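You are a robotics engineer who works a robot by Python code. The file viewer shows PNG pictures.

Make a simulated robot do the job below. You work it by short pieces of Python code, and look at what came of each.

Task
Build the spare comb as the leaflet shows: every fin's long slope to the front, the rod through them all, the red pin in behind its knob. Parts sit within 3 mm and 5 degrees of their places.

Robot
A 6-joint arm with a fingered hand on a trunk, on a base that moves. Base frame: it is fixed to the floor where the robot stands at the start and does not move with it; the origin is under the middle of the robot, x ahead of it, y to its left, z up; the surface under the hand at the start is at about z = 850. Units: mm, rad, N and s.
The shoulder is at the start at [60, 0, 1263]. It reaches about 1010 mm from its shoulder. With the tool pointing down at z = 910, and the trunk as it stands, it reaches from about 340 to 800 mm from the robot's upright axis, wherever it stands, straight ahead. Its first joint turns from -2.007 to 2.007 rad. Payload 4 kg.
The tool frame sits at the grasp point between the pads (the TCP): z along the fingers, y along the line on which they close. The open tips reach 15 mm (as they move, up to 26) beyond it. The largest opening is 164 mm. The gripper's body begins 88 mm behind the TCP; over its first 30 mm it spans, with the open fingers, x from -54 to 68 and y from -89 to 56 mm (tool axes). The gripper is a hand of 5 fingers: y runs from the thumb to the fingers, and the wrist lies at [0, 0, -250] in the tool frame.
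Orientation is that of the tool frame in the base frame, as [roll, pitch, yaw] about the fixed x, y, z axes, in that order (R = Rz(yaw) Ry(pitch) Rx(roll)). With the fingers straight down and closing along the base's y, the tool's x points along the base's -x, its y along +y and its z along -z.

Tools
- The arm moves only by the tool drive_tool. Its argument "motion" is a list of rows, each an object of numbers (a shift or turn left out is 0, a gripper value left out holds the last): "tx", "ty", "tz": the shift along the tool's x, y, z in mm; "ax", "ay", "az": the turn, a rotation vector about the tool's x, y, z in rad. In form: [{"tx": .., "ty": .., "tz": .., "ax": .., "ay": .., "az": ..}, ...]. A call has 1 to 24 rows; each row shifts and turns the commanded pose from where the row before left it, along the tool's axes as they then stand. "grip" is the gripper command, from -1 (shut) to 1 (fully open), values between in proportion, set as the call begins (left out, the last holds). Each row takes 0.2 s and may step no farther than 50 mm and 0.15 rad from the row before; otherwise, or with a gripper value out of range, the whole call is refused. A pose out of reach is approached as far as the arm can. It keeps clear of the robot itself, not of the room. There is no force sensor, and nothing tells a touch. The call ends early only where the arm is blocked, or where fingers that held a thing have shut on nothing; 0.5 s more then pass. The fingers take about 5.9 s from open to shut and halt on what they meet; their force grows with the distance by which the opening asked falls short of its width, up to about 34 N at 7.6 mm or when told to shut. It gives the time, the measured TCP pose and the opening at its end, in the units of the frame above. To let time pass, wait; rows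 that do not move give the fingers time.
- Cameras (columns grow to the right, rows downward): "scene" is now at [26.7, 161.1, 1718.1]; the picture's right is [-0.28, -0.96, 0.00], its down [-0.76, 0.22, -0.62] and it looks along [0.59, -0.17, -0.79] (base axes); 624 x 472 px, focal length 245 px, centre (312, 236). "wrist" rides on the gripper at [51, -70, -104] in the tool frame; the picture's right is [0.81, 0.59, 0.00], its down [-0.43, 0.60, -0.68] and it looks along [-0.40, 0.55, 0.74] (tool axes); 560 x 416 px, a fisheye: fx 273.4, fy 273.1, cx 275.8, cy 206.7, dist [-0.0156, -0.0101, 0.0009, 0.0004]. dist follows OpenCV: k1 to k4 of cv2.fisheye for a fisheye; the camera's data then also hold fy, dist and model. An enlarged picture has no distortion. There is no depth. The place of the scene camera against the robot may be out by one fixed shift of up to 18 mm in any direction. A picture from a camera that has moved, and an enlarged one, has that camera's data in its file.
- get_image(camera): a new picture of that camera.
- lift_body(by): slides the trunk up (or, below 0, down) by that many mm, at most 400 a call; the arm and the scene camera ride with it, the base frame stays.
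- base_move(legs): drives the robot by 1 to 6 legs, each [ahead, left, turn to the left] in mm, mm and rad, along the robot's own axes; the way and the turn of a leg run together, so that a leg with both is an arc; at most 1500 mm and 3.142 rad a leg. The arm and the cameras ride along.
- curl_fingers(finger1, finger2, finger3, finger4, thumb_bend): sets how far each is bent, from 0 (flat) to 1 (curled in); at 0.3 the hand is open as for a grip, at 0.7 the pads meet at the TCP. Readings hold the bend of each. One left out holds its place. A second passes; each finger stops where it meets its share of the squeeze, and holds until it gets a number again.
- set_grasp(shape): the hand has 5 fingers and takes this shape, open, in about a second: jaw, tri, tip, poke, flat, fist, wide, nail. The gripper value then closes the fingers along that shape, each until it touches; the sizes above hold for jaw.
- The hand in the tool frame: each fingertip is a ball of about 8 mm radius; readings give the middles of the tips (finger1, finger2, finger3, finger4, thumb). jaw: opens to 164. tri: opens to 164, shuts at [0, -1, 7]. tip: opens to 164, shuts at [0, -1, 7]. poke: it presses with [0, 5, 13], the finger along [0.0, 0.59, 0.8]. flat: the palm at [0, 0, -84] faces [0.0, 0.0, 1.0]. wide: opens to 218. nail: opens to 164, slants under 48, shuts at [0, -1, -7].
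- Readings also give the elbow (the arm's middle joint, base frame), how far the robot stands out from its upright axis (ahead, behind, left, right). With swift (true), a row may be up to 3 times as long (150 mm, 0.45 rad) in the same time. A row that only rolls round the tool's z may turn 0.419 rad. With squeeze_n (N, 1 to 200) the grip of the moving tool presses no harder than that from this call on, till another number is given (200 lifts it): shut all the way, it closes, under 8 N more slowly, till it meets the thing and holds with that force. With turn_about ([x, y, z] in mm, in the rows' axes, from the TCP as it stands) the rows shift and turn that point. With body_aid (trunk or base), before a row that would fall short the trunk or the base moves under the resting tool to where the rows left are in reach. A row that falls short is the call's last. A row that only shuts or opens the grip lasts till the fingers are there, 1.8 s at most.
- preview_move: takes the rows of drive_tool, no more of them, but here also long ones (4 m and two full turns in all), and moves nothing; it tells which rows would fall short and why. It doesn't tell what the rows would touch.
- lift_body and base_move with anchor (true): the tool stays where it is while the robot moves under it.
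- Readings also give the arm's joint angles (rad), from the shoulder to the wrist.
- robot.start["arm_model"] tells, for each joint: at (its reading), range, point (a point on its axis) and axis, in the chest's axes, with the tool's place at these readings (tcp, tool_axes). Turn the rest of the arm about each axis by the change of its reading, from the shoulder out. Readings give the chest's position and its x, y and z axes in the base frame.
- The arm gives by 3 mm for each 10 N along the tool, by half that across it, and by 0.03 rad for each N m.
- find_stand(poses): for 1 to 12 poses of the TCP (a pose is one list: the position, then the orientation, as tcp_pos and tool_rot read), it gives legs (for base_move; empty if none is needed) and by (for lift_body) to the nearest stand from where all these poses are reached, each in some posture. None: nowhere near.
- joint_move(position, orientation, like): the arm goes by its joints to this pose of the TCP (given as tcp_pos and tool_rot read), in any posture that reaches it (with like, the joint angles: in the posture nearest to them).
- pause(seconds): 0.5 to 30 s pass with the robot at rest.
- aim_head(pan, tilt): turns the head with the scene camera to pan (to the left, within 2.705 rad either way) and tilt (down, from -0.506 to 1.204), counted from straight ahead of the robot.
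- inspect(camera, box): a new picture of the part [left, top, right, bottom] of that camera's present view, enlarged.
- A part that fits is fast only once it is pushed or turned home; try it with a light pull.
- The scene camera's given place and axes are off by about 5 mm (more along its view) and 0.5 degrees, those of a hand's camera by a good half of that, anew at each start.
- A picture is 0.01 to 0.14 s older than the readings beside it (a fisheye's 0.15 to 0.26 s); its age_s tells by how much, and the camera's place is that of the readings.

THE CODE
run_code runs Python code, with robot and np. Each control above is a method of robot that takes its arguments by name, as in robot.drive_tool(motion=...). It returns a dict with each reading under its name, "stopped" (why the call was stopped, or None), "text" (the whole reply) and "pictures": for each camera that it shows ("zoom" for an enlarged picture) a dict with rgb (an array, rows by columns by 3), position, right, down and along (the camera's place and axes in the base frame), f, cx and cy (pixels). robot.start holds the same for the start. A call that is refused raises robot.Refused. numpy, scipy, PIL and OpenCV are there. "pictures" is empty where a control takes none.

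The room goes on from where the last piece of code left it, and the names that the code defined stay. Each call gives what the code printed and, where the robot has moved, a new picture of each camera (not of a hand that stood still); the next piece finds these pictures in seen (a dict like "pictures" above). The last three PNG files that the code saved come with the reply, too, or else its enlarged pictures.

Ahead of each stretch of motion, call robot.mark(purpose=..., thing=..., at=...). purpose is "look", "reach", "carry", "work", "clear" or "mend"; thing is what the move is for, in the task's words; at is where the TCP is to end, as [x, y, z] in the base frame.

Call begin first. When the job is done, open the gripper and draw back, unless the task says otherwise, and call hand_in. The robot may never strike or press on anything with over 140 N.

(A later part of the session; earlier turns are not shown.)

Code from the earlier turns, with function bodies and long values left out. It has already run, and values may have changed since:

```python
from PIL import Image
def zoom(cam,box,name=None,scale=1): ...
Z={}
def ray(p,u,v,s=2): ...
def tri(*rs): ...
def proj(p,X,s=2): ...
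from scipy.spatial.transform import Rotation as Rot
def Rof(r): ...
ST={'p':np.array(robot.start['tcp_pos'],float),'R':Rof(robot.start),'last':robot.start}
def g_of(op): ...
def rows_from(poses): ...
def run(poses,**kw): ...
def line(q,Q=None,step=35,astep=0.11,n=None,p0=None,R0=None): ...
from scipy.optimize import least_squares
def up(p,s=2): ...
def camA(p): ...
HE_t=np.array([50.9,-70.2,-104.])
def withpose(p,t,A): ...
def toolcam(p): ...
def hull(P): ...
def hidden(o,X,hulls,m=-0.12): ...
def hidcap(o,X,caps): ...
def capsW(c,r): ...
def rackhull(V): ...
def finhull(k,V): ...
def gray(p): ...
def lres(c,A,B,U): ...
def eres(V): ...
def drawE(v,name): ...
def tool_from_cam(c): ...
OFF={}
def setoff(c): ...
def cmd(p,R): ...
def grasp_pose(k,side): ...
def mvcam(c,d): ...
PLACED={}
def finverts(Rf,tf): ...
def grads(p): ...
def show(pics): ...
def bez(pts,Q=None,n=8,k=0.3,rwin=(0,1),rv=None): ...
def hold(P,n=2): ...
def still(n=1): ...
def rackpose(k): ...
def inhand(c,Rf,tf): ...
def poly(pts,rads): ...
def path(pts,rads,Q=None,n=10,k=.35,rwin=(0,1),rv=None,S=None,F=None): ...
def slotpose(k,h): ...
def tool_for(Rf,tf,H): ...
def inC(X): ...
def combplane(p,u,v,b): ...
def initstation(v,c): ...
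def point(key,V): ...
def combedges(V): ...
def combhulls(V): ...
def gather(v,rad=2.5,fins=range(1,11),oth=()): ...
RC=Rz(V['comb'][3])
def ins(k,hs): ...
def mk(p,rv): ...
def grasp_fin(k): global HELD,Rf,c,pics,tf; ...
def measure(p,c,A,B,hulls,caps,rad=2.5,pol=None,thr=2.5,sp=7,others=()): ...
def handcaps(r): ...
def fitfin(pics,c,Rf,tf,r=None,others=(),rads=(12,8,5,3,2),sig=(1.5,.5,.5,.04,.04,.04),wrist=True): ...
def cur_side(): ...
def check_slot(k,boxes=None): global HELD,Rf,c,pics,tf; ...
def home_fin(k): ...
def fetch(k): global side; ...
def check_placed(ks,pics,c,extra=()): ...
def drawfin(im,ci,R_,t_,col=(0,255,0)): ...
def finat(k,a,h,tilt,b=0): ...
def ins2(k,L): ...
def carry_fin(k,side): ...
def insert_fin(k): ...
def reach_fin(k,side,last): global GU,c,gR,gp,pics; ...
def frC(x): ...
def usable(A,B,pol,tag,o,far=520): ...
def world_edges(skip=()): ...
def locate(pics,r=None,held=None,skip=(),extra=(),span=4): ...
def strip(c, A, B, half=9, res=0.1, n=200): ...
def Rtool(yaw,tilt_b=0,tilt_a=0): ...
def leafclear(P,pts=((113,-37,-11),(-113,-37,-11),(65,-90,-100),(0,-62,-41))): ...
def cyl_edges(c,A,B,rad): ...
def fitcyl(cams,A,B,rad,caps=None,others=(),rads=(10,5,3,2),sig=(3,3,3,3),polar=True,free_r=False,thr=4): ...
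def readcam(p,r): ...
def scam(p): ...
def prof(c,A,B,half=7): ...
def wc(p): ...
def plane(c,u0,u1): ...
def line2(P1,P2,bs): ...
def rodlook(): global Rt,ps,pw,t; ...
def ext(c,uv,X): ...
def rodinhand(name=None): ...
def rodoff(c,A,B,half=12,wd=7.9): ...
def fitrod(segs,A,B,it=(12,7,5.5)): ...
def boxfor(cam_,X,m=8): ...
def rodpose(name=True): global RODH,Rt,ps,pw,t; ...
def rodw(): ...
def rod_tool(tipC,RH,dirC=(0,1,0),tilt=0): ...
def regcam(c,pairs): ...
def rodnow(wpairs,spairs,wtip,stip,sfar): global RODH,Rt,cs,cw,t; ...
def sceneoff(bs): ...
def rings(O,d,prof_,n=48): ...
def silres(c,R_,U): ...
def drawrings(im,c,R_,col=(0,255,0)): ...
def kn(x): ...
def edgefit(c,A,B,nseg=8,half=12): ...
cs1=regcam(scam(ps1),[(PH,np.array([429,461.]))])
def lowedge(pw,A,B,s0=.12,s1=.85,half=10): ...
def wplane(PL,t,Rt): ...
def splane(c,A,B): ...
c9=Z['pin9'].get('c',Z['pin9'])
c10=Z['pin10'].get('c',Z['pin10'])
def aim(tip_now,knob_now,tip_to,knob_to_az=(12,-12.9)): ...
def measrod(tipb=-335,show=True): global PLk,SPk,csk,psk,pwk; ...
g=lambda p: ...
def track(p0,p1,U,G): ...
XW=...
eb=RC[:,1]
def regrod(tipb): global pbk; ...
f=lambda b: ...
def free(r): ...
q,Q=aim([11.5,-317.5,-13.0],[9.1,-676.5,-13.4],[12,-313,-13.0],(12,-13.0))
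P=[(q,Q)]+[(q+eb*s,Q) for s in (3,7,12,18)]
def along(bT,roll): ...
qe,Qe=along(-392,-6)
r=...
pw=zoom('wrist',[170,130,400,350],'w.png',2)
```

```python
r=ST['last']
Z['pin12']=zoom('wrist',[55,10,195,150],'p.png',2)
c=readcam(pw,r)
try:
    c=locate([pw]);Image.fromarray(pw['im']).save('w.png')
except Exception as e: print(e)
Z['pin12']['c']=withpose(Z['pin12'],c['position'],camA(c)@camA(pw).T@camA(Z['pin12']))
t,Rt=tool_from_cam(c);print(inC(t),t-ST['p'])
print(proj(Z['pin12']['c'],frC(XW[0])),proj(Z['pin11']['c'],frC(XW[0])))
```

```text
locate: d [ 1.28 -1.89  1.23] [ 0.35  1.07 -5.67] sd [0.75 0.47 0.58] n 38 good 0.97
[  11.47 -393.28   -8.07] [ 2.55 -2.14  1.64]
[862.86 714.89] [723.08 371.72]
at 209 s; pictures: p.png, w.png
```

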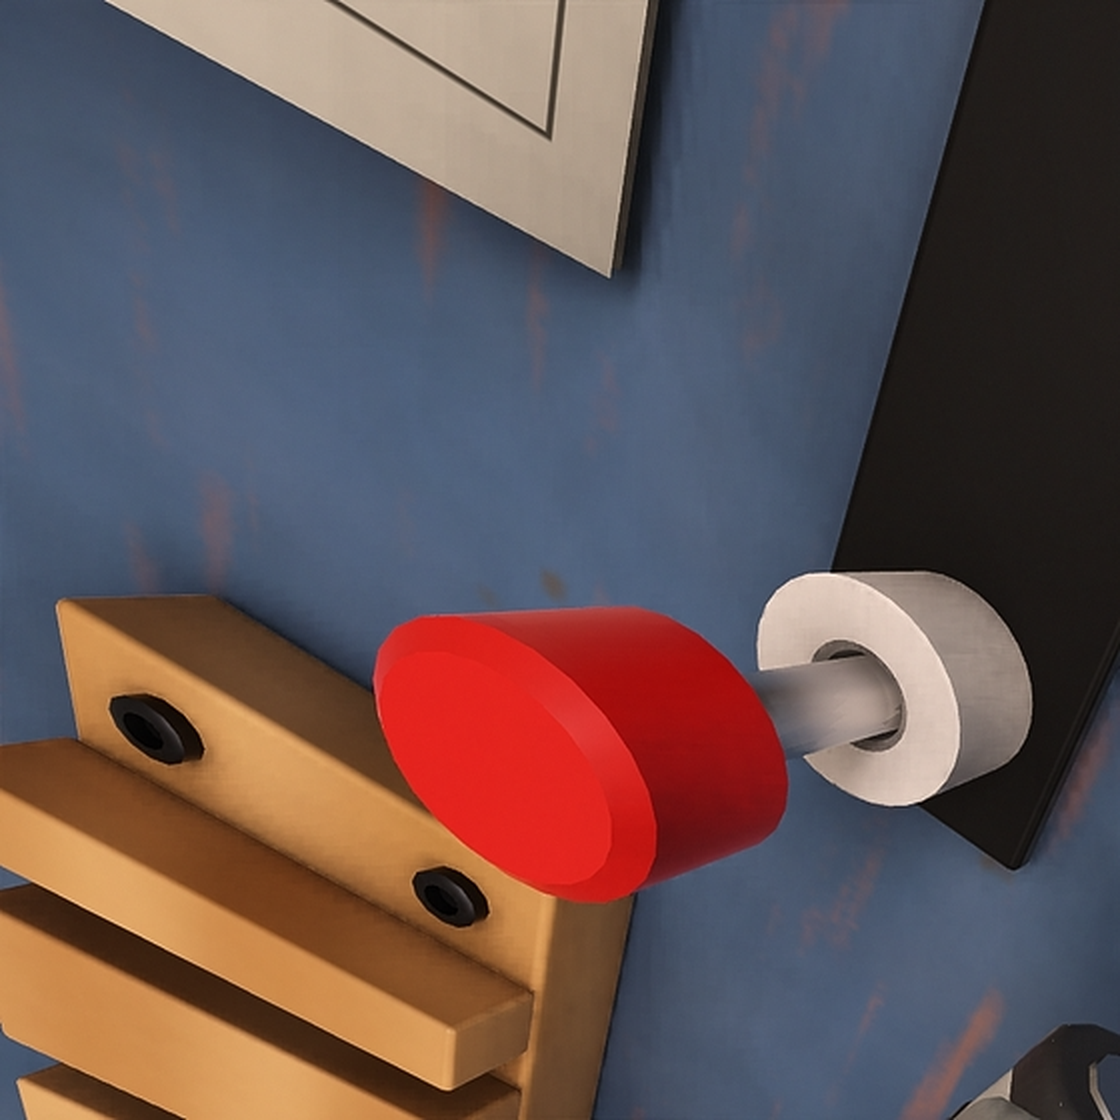

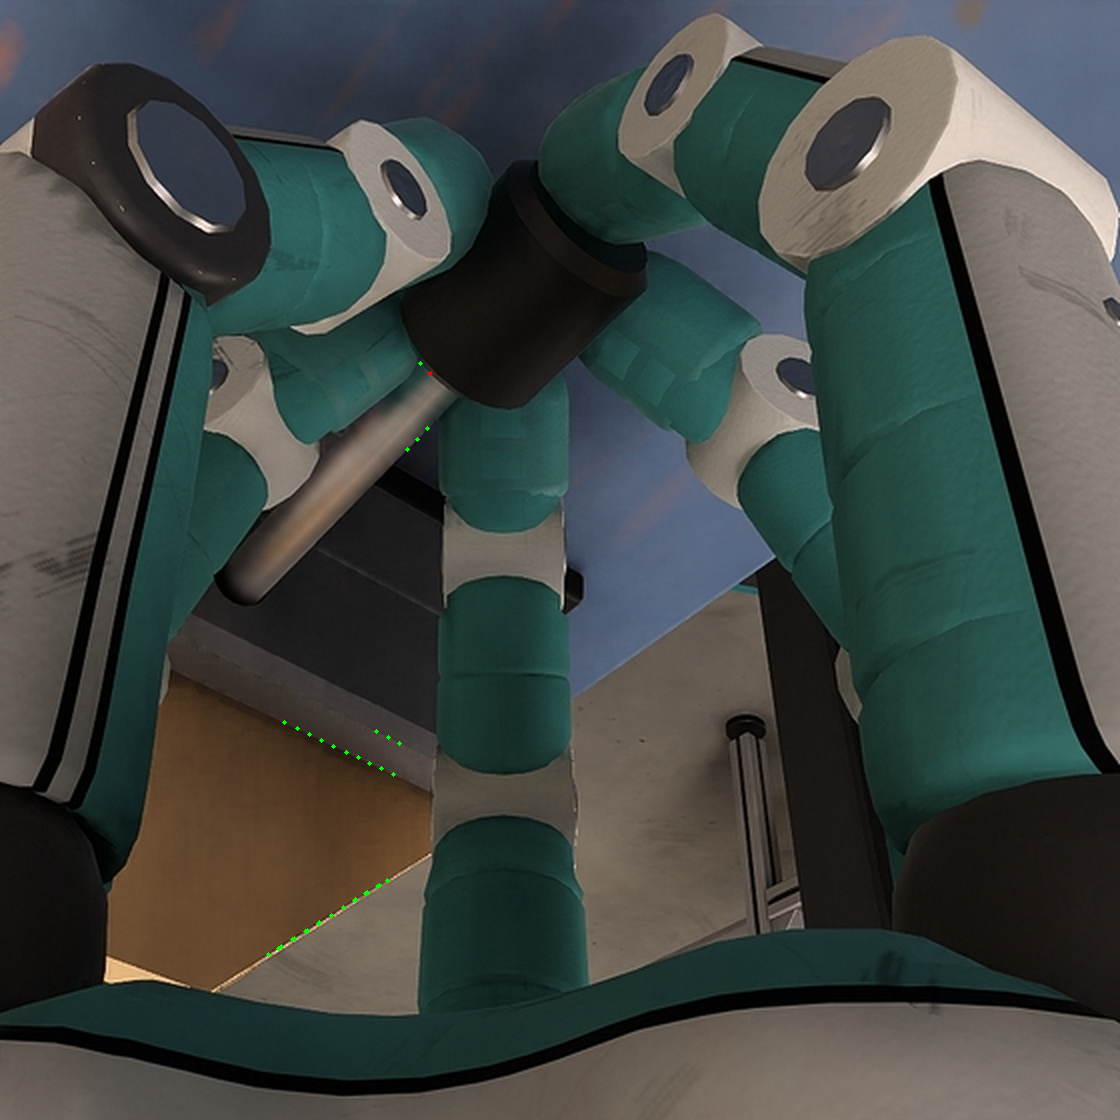

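```python
c12=readcam(Z['pin12'],r);c11=Z['pin11']['c'];print(proj(c12,frC(XW[0])))
X,res=tri(ray(c12,860,693),ray(c11,726,376),ray(c9,747,938),ray(c10,719,603),ray(cs1,413,54));print('holder',inC(X),res);HT=inC(X)
c12=regcam(c12,[(HT,np.array([860,693.]))]);c11=regcam(c11,[(HT,np.array([726,376.]))]);Z['pin12']['c']=c12;Z['pin11']['c']=c11
S12=[(374,680),(380,650),(397,625),(425,615),(520,611),(630,607),(680,621),(730,661),(770,720),(787,785),(775,828),(700,862),(630,894),(595,902),(550,893),(480,855),(420,792),(385,732)]
S11=[(330,722),(340,750),(380,774),(430,787),(480,790),(520,783),(546,767),(600,693),(651,620),(652,603),(635,578),(590,556),(530,545),(480,552),(460,562),(400,634)]
PP=lambda r_,h:[(0,r_-2),(2,r_),(h-2,r_),(h,r_-2)]
def f(x):
    R_=rings(frC(x[:3]),RC@np.array([x[3],x[4],-1]),PP(x[5],x[6]));return np.r_[silres(c12,R_,S12),silres(c11,R_,S11)]
s=least_squares(f,[105,-403,24,0,0,10,24],x_scale=[1,1,1,.03,.03,1,1]);print(s.x,s.fun.std());PIN=s.x
print('shaft',prof(c11,frC(HT+[0,0,8]),frC(HT+[0,0,20]))[0],prof(c12,frC(HT+[0,0,4]),frC(HT+[0,0,10]))[0])
im=up(Z['pin12']);drawrings(im,c12,rings(frC(PIN[:3]),RC@np.array([PIN[3],PIN[4],-1]),PP(PIN[5],PIN[6])+[(PIN[2]-HT[2],4)]));drawrings(im,c12,rings(frC(HT),-RC[:,2],[(0,5),(0,11),(23.5,11)]));Image.fromarray(im).save('p.png')
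# clearance model
F10=np.array([[a,-310.6,z] for a in np.arange(-41,41.1,1) for z in np.arange(0,40,.99) if z<=min(39.7,3.8+(a+41.1),9.1+(41.1-a)*4.9)])
WALL=np.array([[a,-323.2,z] for a in np.arange(-48,48.1,2) for z in np.arange(-30,.1,2)])
def clear(p,R,op,OB):
    ft=[[(op/2+8)*np.cos(np.radians(a)),(op/2+8)*np.sin(np.radians(a)),6.5] for a in (-18,54,126,198,270)];m=1e9
    for a,b,q_ in handcaps(dict(fingertips=ft)):
        a,b=inC(p+R@a),inC(p+R@b);s_=np.clip((OB-a)@(b-a)/((b-a)@(b-a)),0,1);m=min(m,(np.linalg.norm(OB-a-s_[:,None]*(b-a),axis=1)-q_).min())
    return round(m,1)
OB=np.r_[F10,WALL]
for yaw in (82,90,144):
    print(yaw,'pin',[(z,op,clear(frC([12,-357,z]),Rtool(yaw),op,OB)) for z in (18,24) for op in (19,32)],'push',[(tl,clear(frC([12,-363,-9])-Rtool(yaw,0,tl)[:,2]*6.5,Rtool(yaw,0,tl),3,OB)) for tl in (0,6,12)])
```

```text
[852.69 691.58]
holder [ 104.36 -403.24  -26.  ] [array([0.4, 0.4, 0.3]), array([ 0.2, -0.1, -0.1]), array([ 0.4, -0.1,  0.3]), array([0. , 0.1, 0. ]), array([-1. , -0.4, -0.5])]
reg [0.31 0.37 0.29] [ 0.41 -0.33 -0.01] res [-0.09  0.04]
reg [ 0.15 -0.04 -0.06] [-0.12 -0.11 -0.23] res [-0.02 -0.03]
[ 103.99 -403.14   26.06    0.02    0.02    9.94   22.1 ] 1.2278218399857395
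shaft [(-3.7, -47), (-2.9, 30), (-2.45, 57), (-1.65, -27), (4.15, 69)] [(-4.65, -50), (-4.35, -47), (-3.35, -26), (4.15, 43), (4.4, -220), (4.75, 50), (5.15, 41), (5.5, 47)]
82 pin [(18, 19, np.float64(-1.6)), (18, 32, np.float64(-4.8)), (24, 19, np.float64(1.1)), (24, 32, np.float64(-2.4))] push [(0, np.float64(-0.2)), (6, np.float64(4.5)), (12, np.float64(9.7))]
90 pin [(18, 19, np.float64(-3.5)), (18, 32, np.float64(-6.8)), (24, 19, np.float64(-0.7)), (24, 32, np.float64(-4.4))] push [(0, np.float64(-2.5)), (6, np.float64(2.3)), (12, np.float64(7.6))]
144 pin [(18, 19, np.float64(2.5)), (18, 32, np.float64(0.1)), (24, 19, np.float64(5.0)), (24, 32, np.float64(2.5))] push [(0, np.float64(0.8)), (6, np.float64(6.1)), (12, np.float64(12.1))]
at 209 s; pictures: p.png
```

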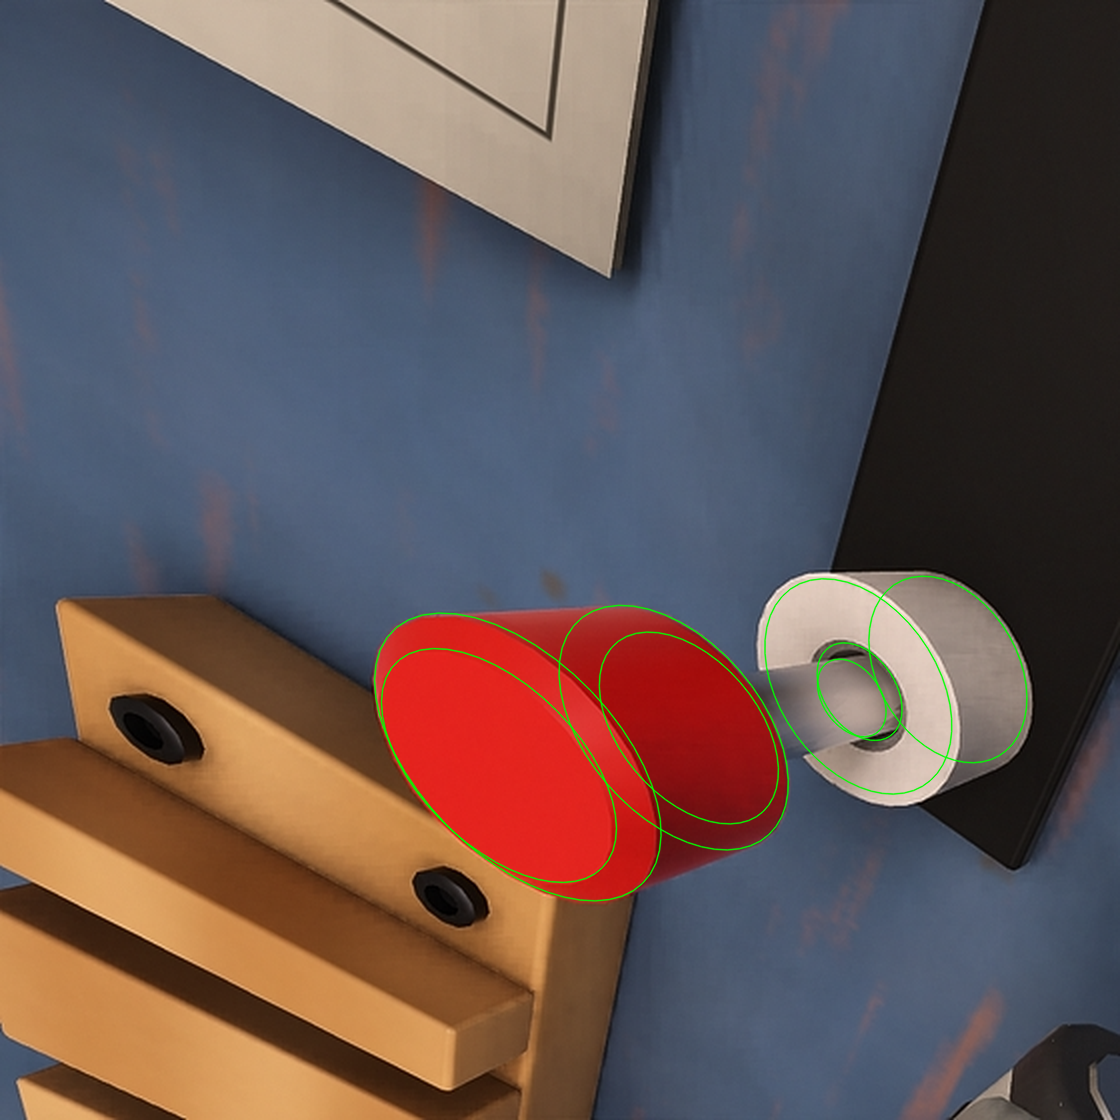

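```python
QP=Rtool(144,0,10)
def tipsat(X,Q): return frC(X)-Q[:,2]*6.5-Q@np.array([-1.8,.3,0])*0-OFF['p']
p0=ST['p'].copy();Q0=ST['R'].copy()
P1=[(p0,Q0),(p0+[0,0,1],Q0),(p0+[0,0,9],Q0),(p0+[0,0,21],Q0),(p0+[0,0,28]-eb*2,Q0)]
sv=dict(ST);ST['p'],ST['R']=P1[-1]
zt=inC(P1[-1][0]+OFF['p'])[2]-6.5
P2=path([tipsat([12,-441,zt],QP),tipsat([12,-438,-9.5],QP)],[14],QP,n=11,k=.2)
P3=line(tipsat([12,-372,-9.5],QP),QP,n=7,p0=P2[-1][0],R0=QP)
print([np.round(inC(p_+OFF['p']+R_[:,2]*6.5),0).tolist() for p_,R_ in P2+P3])
print(max(np.linalg.norm([x['ax'],x['ay'],x['az']]) for x in rows_from(P2)))
ST.update(sv)
print(robot.preview_move(motion=rows_from(P1+P2+P3))['text'])
print(HE_t, OFF['p'])
```

```text
[[12.0, -397.0, 13.0], [12.0, -402.0, 13.0], [13.0, -409.0, 13.0], [13.0, -416.0, 13.0], [12.0, -422.0, 13.0], [12.0, -429.0, 13.0], [12.0, -436.0, 11.0], [12.0, -439.0, 6.0], [12.0, -439.0, -1.0], [12.0, -438.0, -7.0], [12.0, -438.0, -10.0], [12.0, -433.0, -10.0], [12.0, -422.0, -10.0], [12.0, -411.0, -10.0], [12.0, -399.0, -10.0], [12.0, -388.0, -10.0], [12.0, -377.0, -10.0], [12.0, -372.0, -10.0]]
0.13204533348205663
every row is in reach
fingertips at the last pose, as now bent (base frame): [[556.0, -190.0, 894.0], [538.0, -203.0, 893.0], [519.0, -193.0, 895.0], [524.0, -172.0, 897.0], [543.0, -173.0, 897.0]]
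[  50.9  -70.2 -104. ] [ 2.68 -0.83  1.27]
at 209 s; pictures: scene, wrist
```

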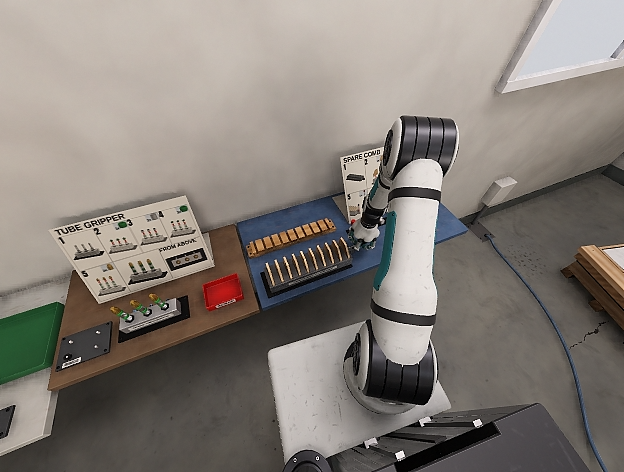

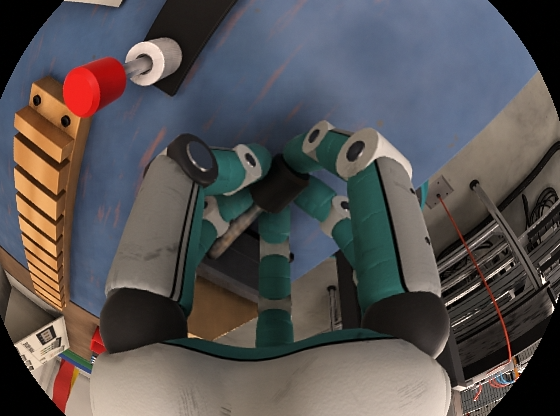

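```python
robot.mark(purpose='reach',thing="the rod's knob",at=[float(x) for x in P2[-1][0]])
r=run(P1,grip=g_of(38))
if not r['stopped']:
    r=run(P2,grip=g_of(4))
if not r['stopped']:
    P3=line(tipsat([12,-372,-9.5],QP),QP,n=9)
    robot.mark(purpose='work',thing='the rod',at=[float(x) for x in P3[-1][0]])
    r=run(hold(P3,3));free(r)
ps=zoom('scene',[325,222,385,267],'z.png',2)
pw=zoom('wrist',[150,60,400,310],'w.png',2)
```

```text
t 211.4 tcp [537.4, -208.2, 923.7] err [ 0.78 -0.39  0.87] rot err mrad [ 1.12 -4.25 -1.57] open 38.3 stopped None
t 214.1 tcp [541.8, -253.0, 901.0] err [-0.02 -0.36  0.83] rot err mrad [-2.43 -0.06 -0.66] open 4.6 stopped None
t 216.5 tcp [536.4, -187.8, 901.2] err [ 1.82 -0.76  1.03] rot err mrad [-2.43 -0.06 -1.66] open 4.6 stopped None
err [ 1.73 -0.96  1.03] rot [-2.43  0.21 -1.66] [[11.5, -3.9, 6.9], [7.0, 10.2, 6.9], [-7.1, 10.1, 7.0], [-11.1, -3.5, 7.5], [0.4, -11.0, 7.0]] [0.449, 0.827, 0.0, 1.763, 0.241, 0.654, 1.442]
at 217 s; pictures: scene, wrist, z.png, w.png
```

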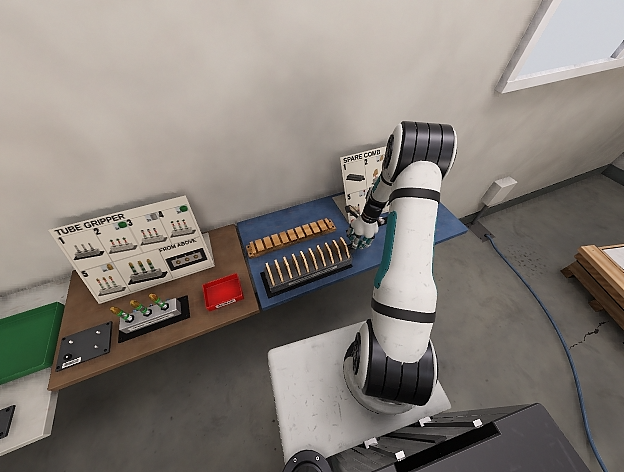

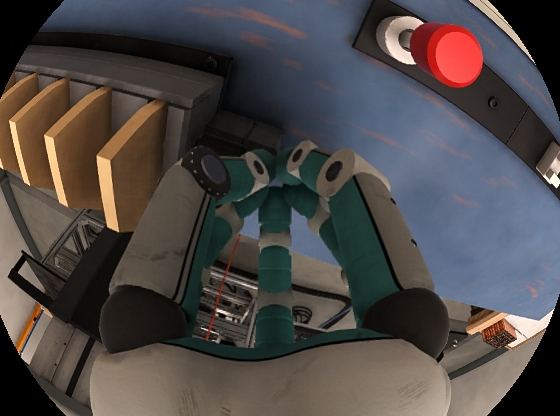

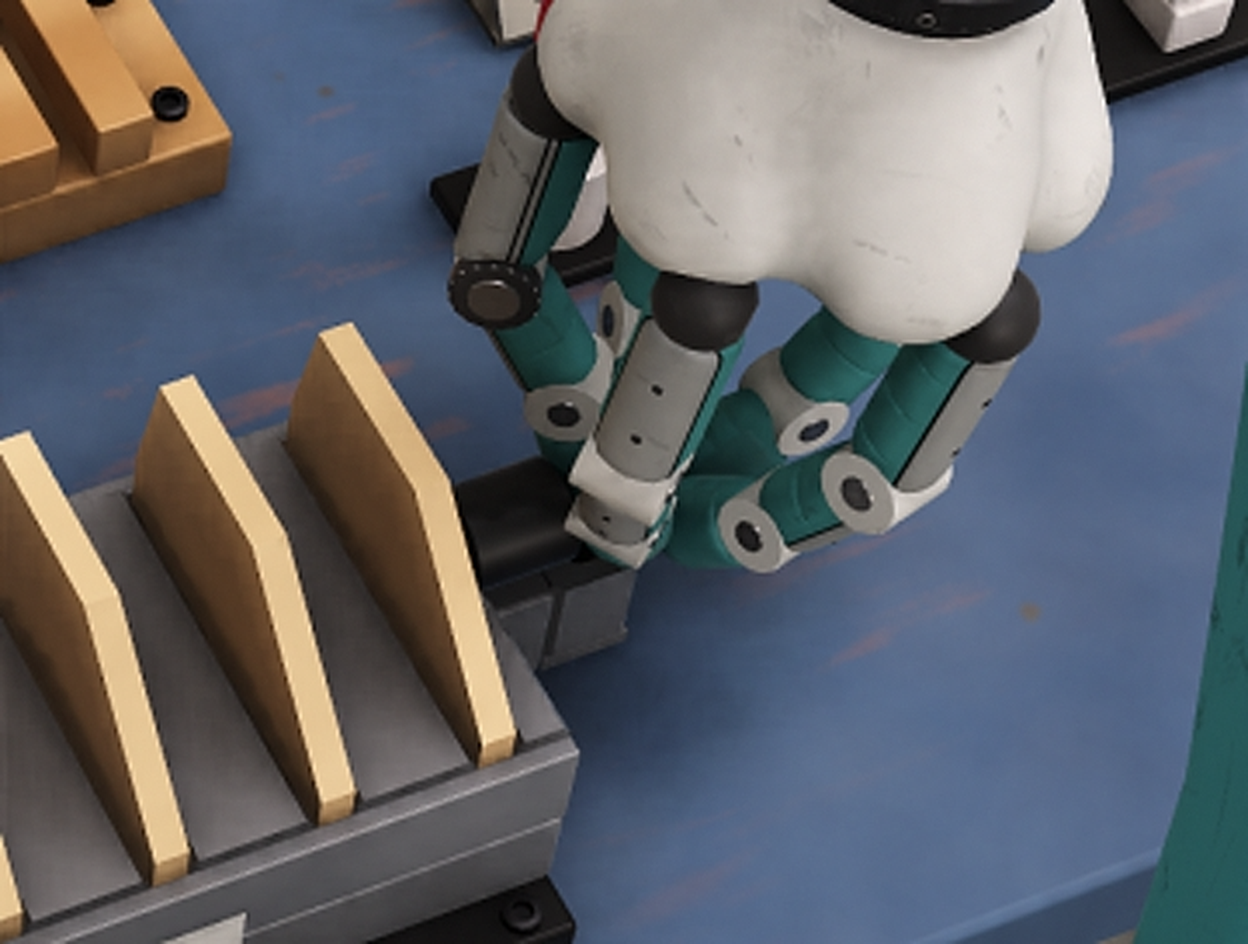

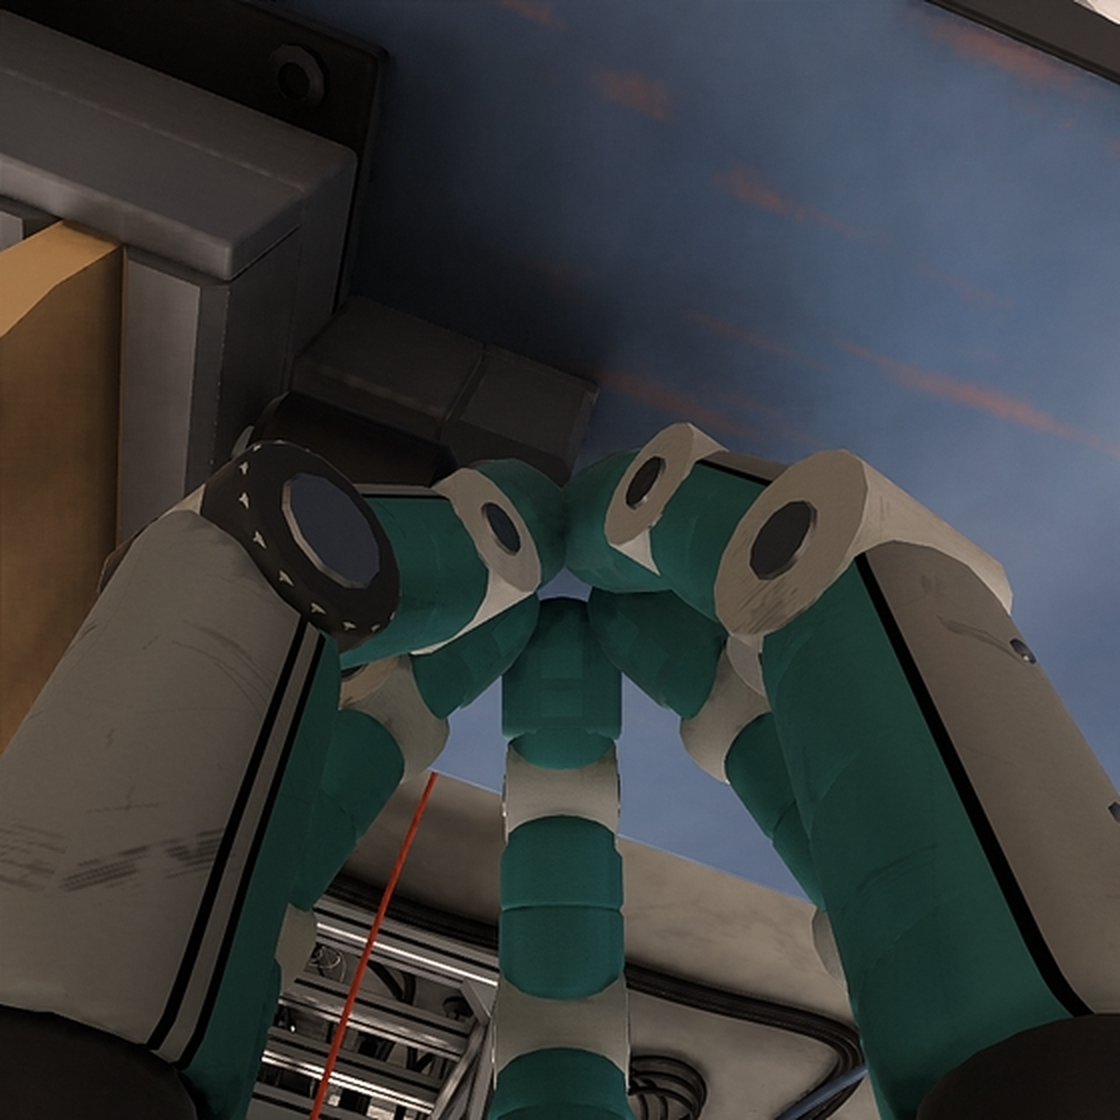

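```python
pk=zoom('wrist',[180,105,270,195],None,2);pc=zoom('wrist',[20,20,240,240],None,2)
c=locate([pw,pc]);t,Rt=tool_from_cam(c);print('off',t-ST['p'],Rot.from_matrix(RC.T@Rt@ST['R'].T@RC).as_rotvec()*1000)
ck=withpose(pk,c['position'],camA(c))
def bright(im,gm=.5): return (255*(im/255.)**gm).astype(np.uint8)
im=bright(up(pk));im2=im.copy()
KP=[(0,8.7),(2,10.7),(24,10.7),(26,8.7)]
drawrings(im2,ck,rings(frC([12,-323.2,-13.4]),-eb,KP))
Image.fromarray(np.hstack([im[:800],im2[:800]])).resize((1680,600),Image.LANCZOS).save('k.png');Image.fromarray(im2).save('k2.png')
print(proj(ck,frC([22,-323.2,-17])),proj(ck,frC([22,-333.2,-17])))
Z['pin13']=zoom('wrist',[370,0,495,125],None,2);c13=withpose(Z['pin13'],c['position'],camA(c));Z['pin13']['c']=c13
im=up(Z['pin13']);drawrings(im,c13,rings(frC(PIN[:3]),RC@np.array([PIN[3],PIN[4],-1]),PP(PIN[5],PIN[6])));Image.fromarray(im).save('p.png')
```

```text
locate: d [ 1.43  0.71 -0.32] [-0.18  3.48  0.96] sd [0.21 0.1  0.26] n 323 good 0.85
off [ 2.56 -0.33  0.48] [-2.63  4.4  -0.5 ]
[255.82 377.92] [471.7  459.38]
at 217 s; pictures: k.png, k2.png, p.png
```

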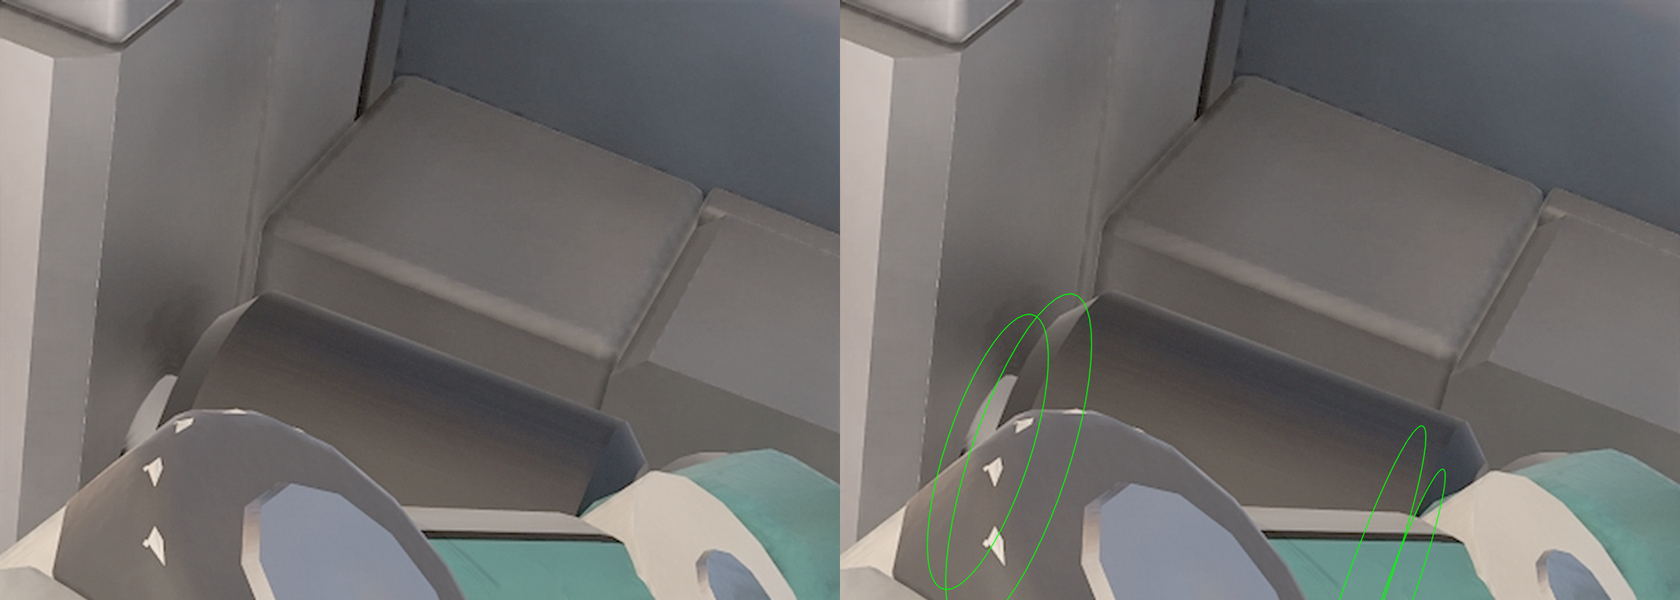

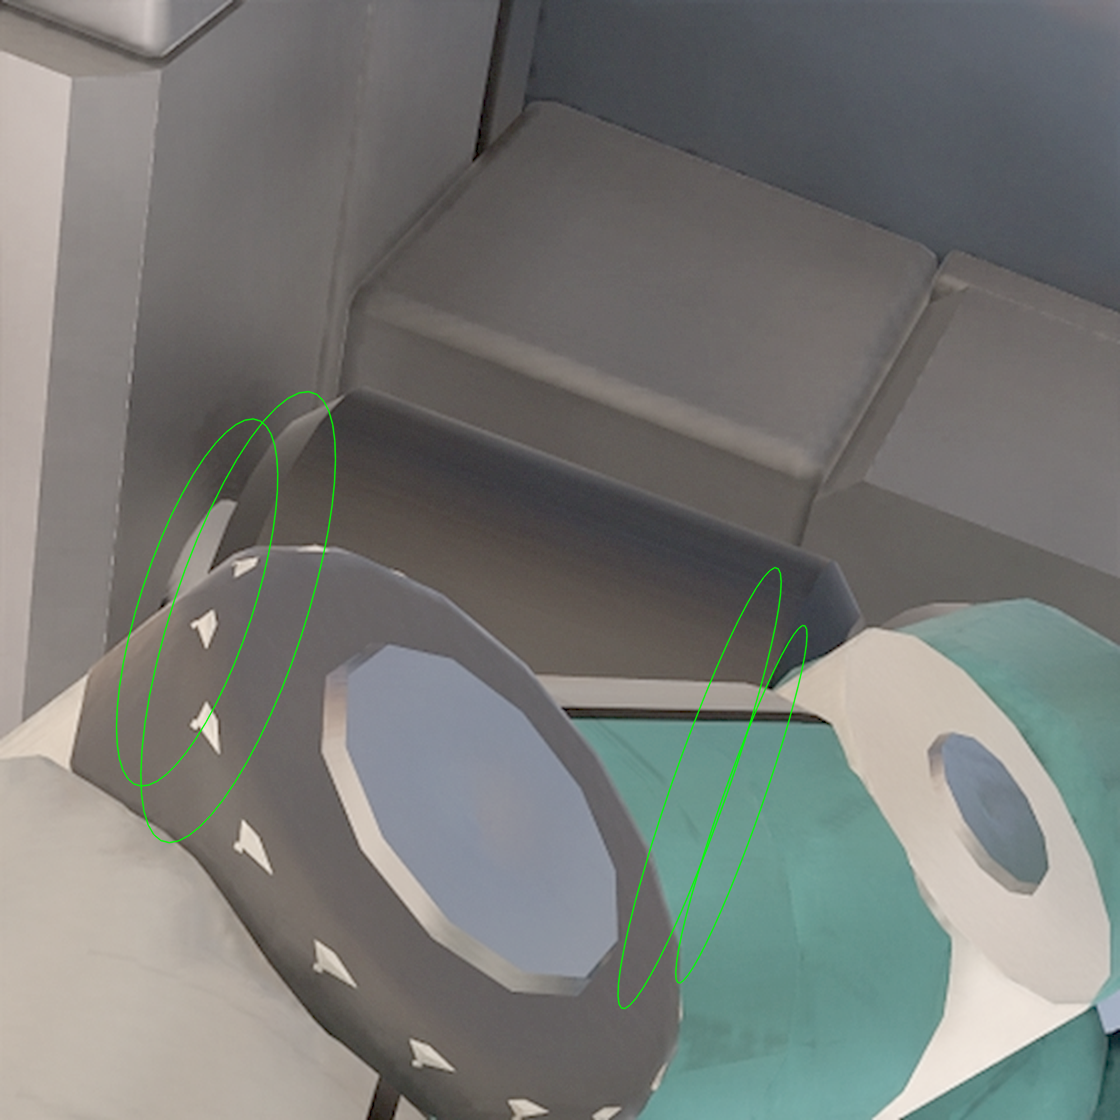

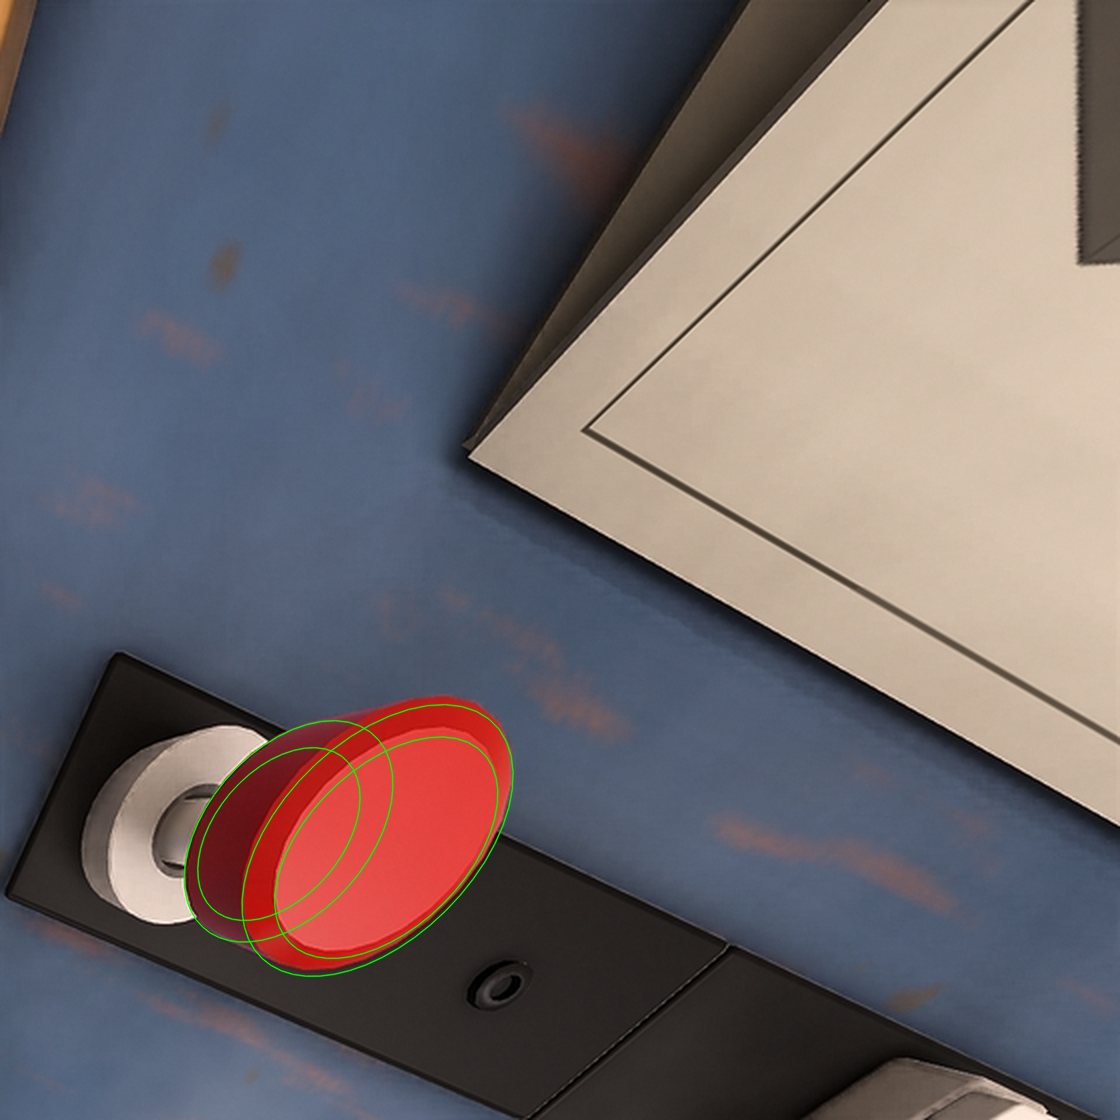

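```python
print('axis in picture',proj(toolcam(pw),np.array([[0,0,7.],[-8,11,7]])))
OFF['p']=np.array([2.5,-.5,.7])
q=ST['p']+eb*5
robot.mark(purpose='work',thing='the rod',at=[float(x) for x in q])
r=run(hold(line(q,n=2),3));free(r)
pw=zoom('wrist',[150,60,400,310],None,2);pk=zoom('wrist',[180,105,270,195],None,2);pc=zoom('wrist',[20,20,240,240],None,2)
c=locate([pw,pc]);t,Rt=tool_from_cam(c);print('off',t-ST['p'],Rot.from_matrix(RC.T@Rt@ST['R'].T@RC).as_rotvec()*1000)
ck=withpose(pk,c['position'],camA(c));im=bright(up(pk));drawrings(im,ck,rings(frC([12,-323.2,-13.4]),-eb,[(0,9),(2,11),(24,11),(26,9)]));Image.fromarray(im).save('k2.png')
ps=zoom('scene',[250,215,380,313],'z.png',2)
```

```text
axis in picture [[564.61 591.64]
 [564.51 663.44]]
t 217.6 tcp [535.4, -185.8, 900.4] err [ 1.37 -3.73  0.23] rot err mrad [-2.43 -0.06 -1.66] open 4.6 stopped None
err [ 0.95 -3.86  0.23] rot [-2.43  0.21 -1.66] [[11.2, -2.6, 7.7], [7.0, 10.2, 6.9], [-7.4, 9.7, 8.0], [-10.4, -3.0, 6.9], [0.4, -11.0, 7.0]] [0.442, 0.824, 0.0, 1.772, 0.243, 0.649, 1.447]
locate: d [ 1.05  1.19 -0.16] [-1.15  3.62 -1.39] sd [0.24 0.1  0.27] n 345 good 0.86
off [ 2.52 -1.45  0.69] [-3.15  3.73 -2.54]
at 218 s; pictures: scene, wrist, k2.png, z.png
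```

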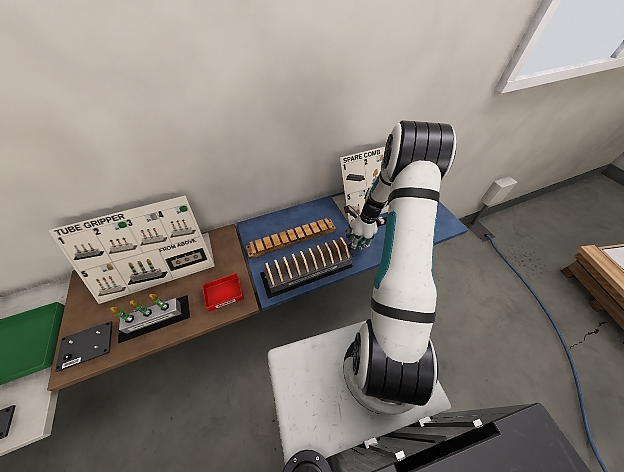

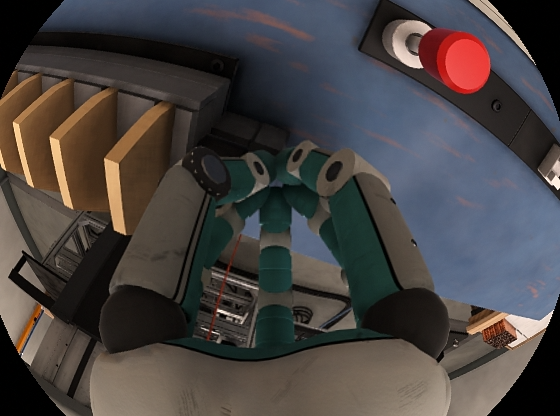

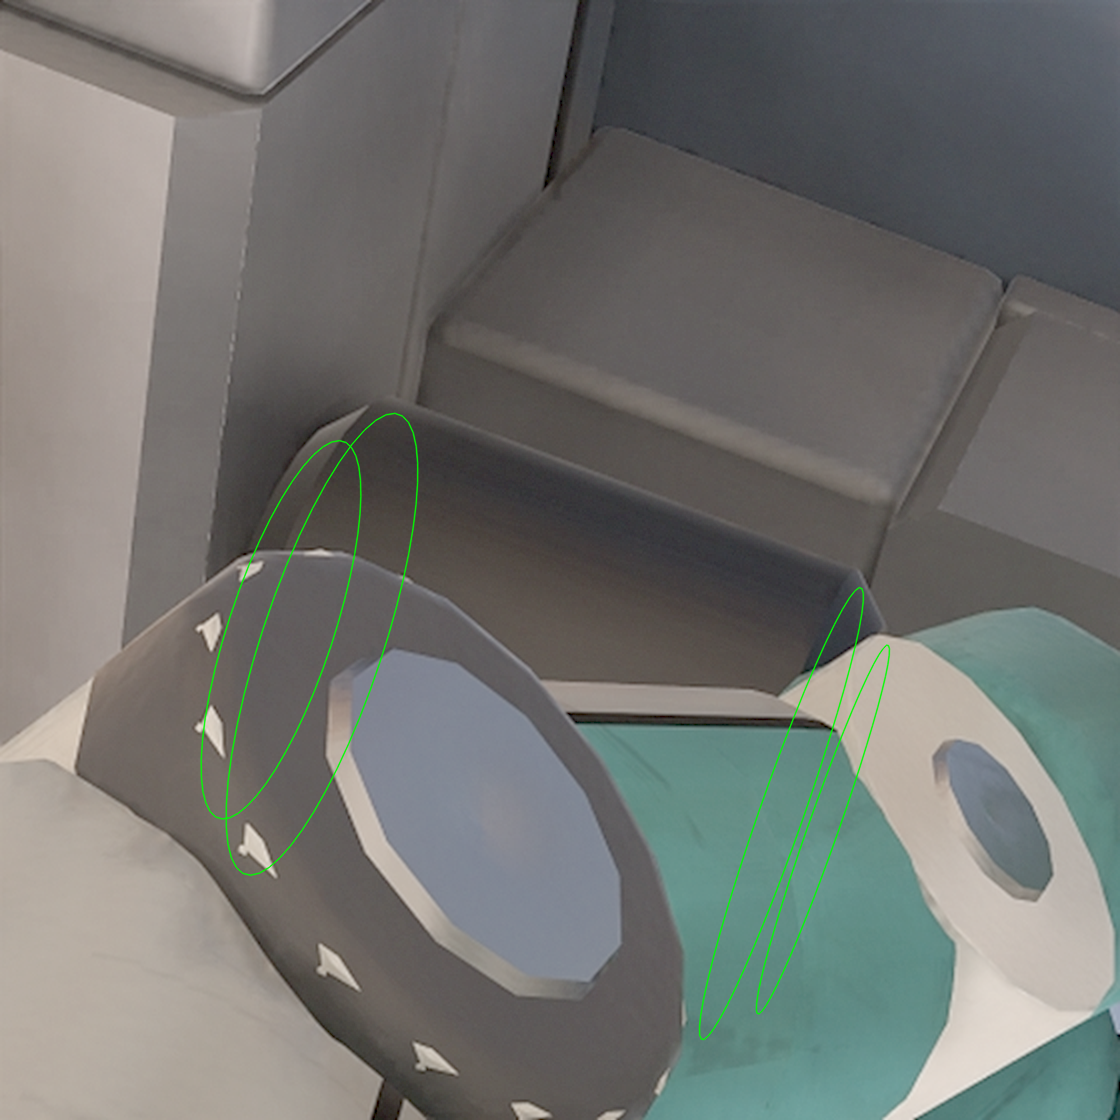

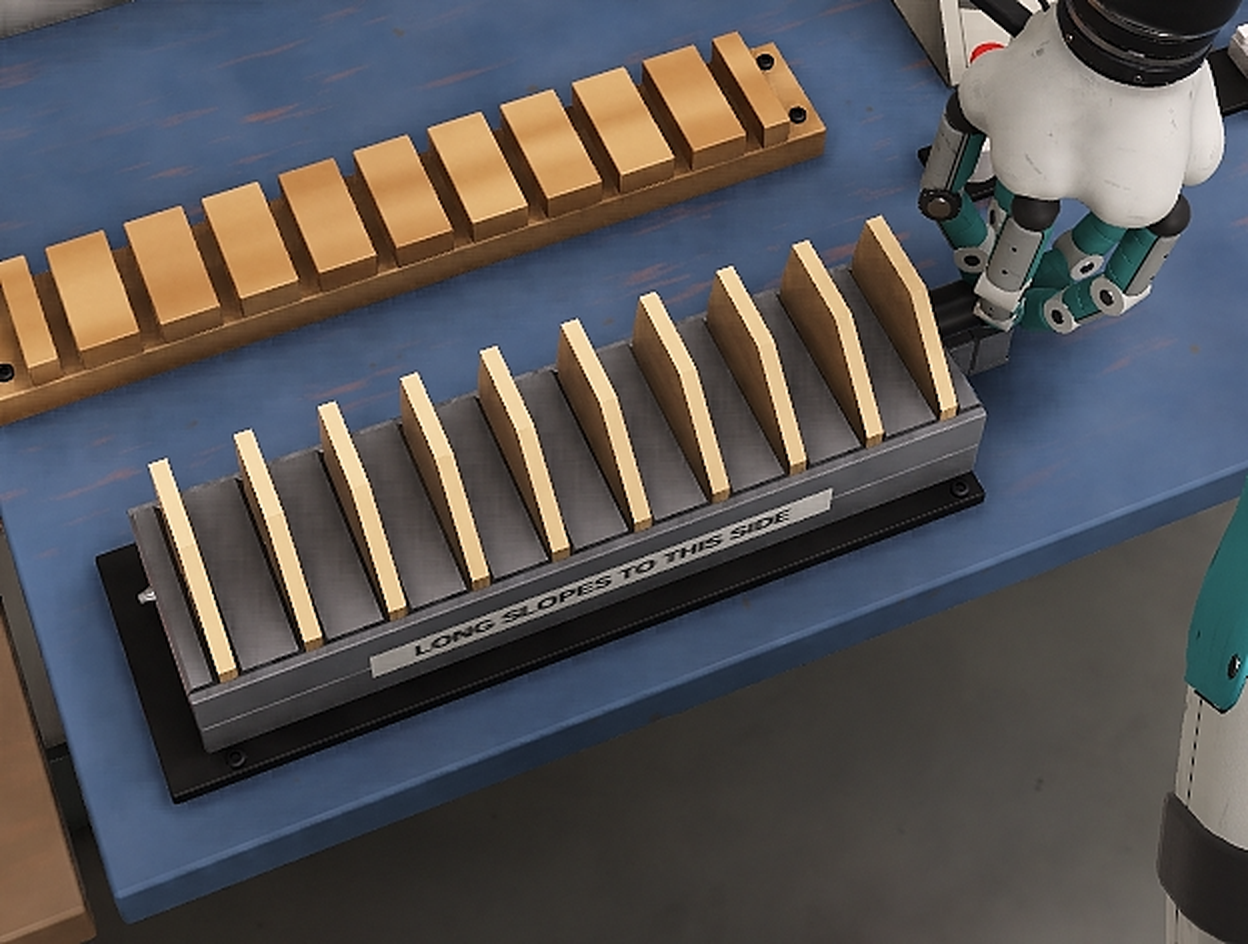

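```python
QV=Rtool(144)
PX=np.array([104.3,-402.9,17.5])
P=path([tipsat([12,-384,-3],QP),tipsat([30,-396,50],QV),tipsat([PX[0],PX[1],54],QV),tipsat(PX,QV)],[8,30,20],QV,n=11,rwin=(.15,.75))
print([np.round(inC(p_+OFF['p']+R_[:,2]*6.5),0).tolist() for p_,R_ in P]);print([float(clear(p_+OFF['p'],R_,min(36,5+5.6*(i+1)),OB)) for i,(p_,R_) in enumerate(P)])
PINP=np.array([inC(x) for x in np.concatenate(rings(frC(PIN[:3]),-RC[:,2],[(0,8),(0,4),(2,10),(10,10),(20,10)]))])
cl=[float(clear(p_+OFF['p'],R_,36,PINP)) for p_,R_ in P];print(cl)
if min(cl)>4:
    robot.mark(purpose='reach',thing='the red pin',at=[float(x) for x in P[-1][0]])
    r=run(hold(P,3),grip=g_of(36));free(r)
    pw=zoom('wrist',[190,70,360,240],'w.png',2);pc=zoom('wrist',[20,100,240,320],None,2)
    c=locate([pc]);t,Rt=tool_from_cam(c);print('off',t-ST['p'],Rot.from_matrix(RC.T@Rt@ST['R'].T@RC).as_rotvec()*1000)
    ck=withpose(pw,c['position'],camA(c));im=up(pw);drawrings(im,ck,rings(frC(PIN[:3]),RC@np.array([PIN[3],PIN[4],-1]),PP(PIN[5],PIN[6])));Image.fromarray(im).save('w.png')
    ps=zoom('scene',[325,205,385,250],'z.png',2)
```

```text
[[12.0, -372.0, -8.0], [12.0, -382.0, -3.0], [17.0, -387.0, 12.0], [24.0, -391.0, 31.0], [38.0, -395.0, 46.0], [58.0, -398.0, 51.0], [79.0, -400.0, 53.0], [98.0, -402.0, 49.0], [104.0, -403.0, 35.0], [104.0, -403.0, 23.0], [104.0, -403.0, 18.0]]
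[17.9, 27.8, 37.0, 43.3, 49.0, 52.2, 57.3, 65.5, 62.0, 56.9, 54.8]
[21.9, 22.2, 25.5, 27.0, 25.5, 17.6, 16.6, 18.0, 11.1, 8.4, 8.4]
t 220.5 tcp [630.5, -207.6, 927.2] err [ 0.73 -0.76 -0.64] rot err mrad [ 5.1   1.69 -1.62] open 35.2 stopped None
err [ 0.65 -0.84 -0.64] rot [ 5.26  1.12 -1.62] [[25.2, -7.9, 5.5], [15.2, 21.4, 6.2], [-15.9, 21.0, 6.7], [-25.3, -7.8, 7.1], [-0.6, -26.5, 6.8]] [0.353, 0.909, 0.0, 1.484, 0.007, 0.75, 1.733]
locate: d [ 1.23  1.43 -0.82] [-0.94  0.57  1.03] sd [0.35 0.3  0.46] n 205 good 0.91
off [ 2.    0.96 -0.84] [ 4.36  2.57 -0.46]
at 221 s; pictures: scene, wrist, w.png, z.png
```

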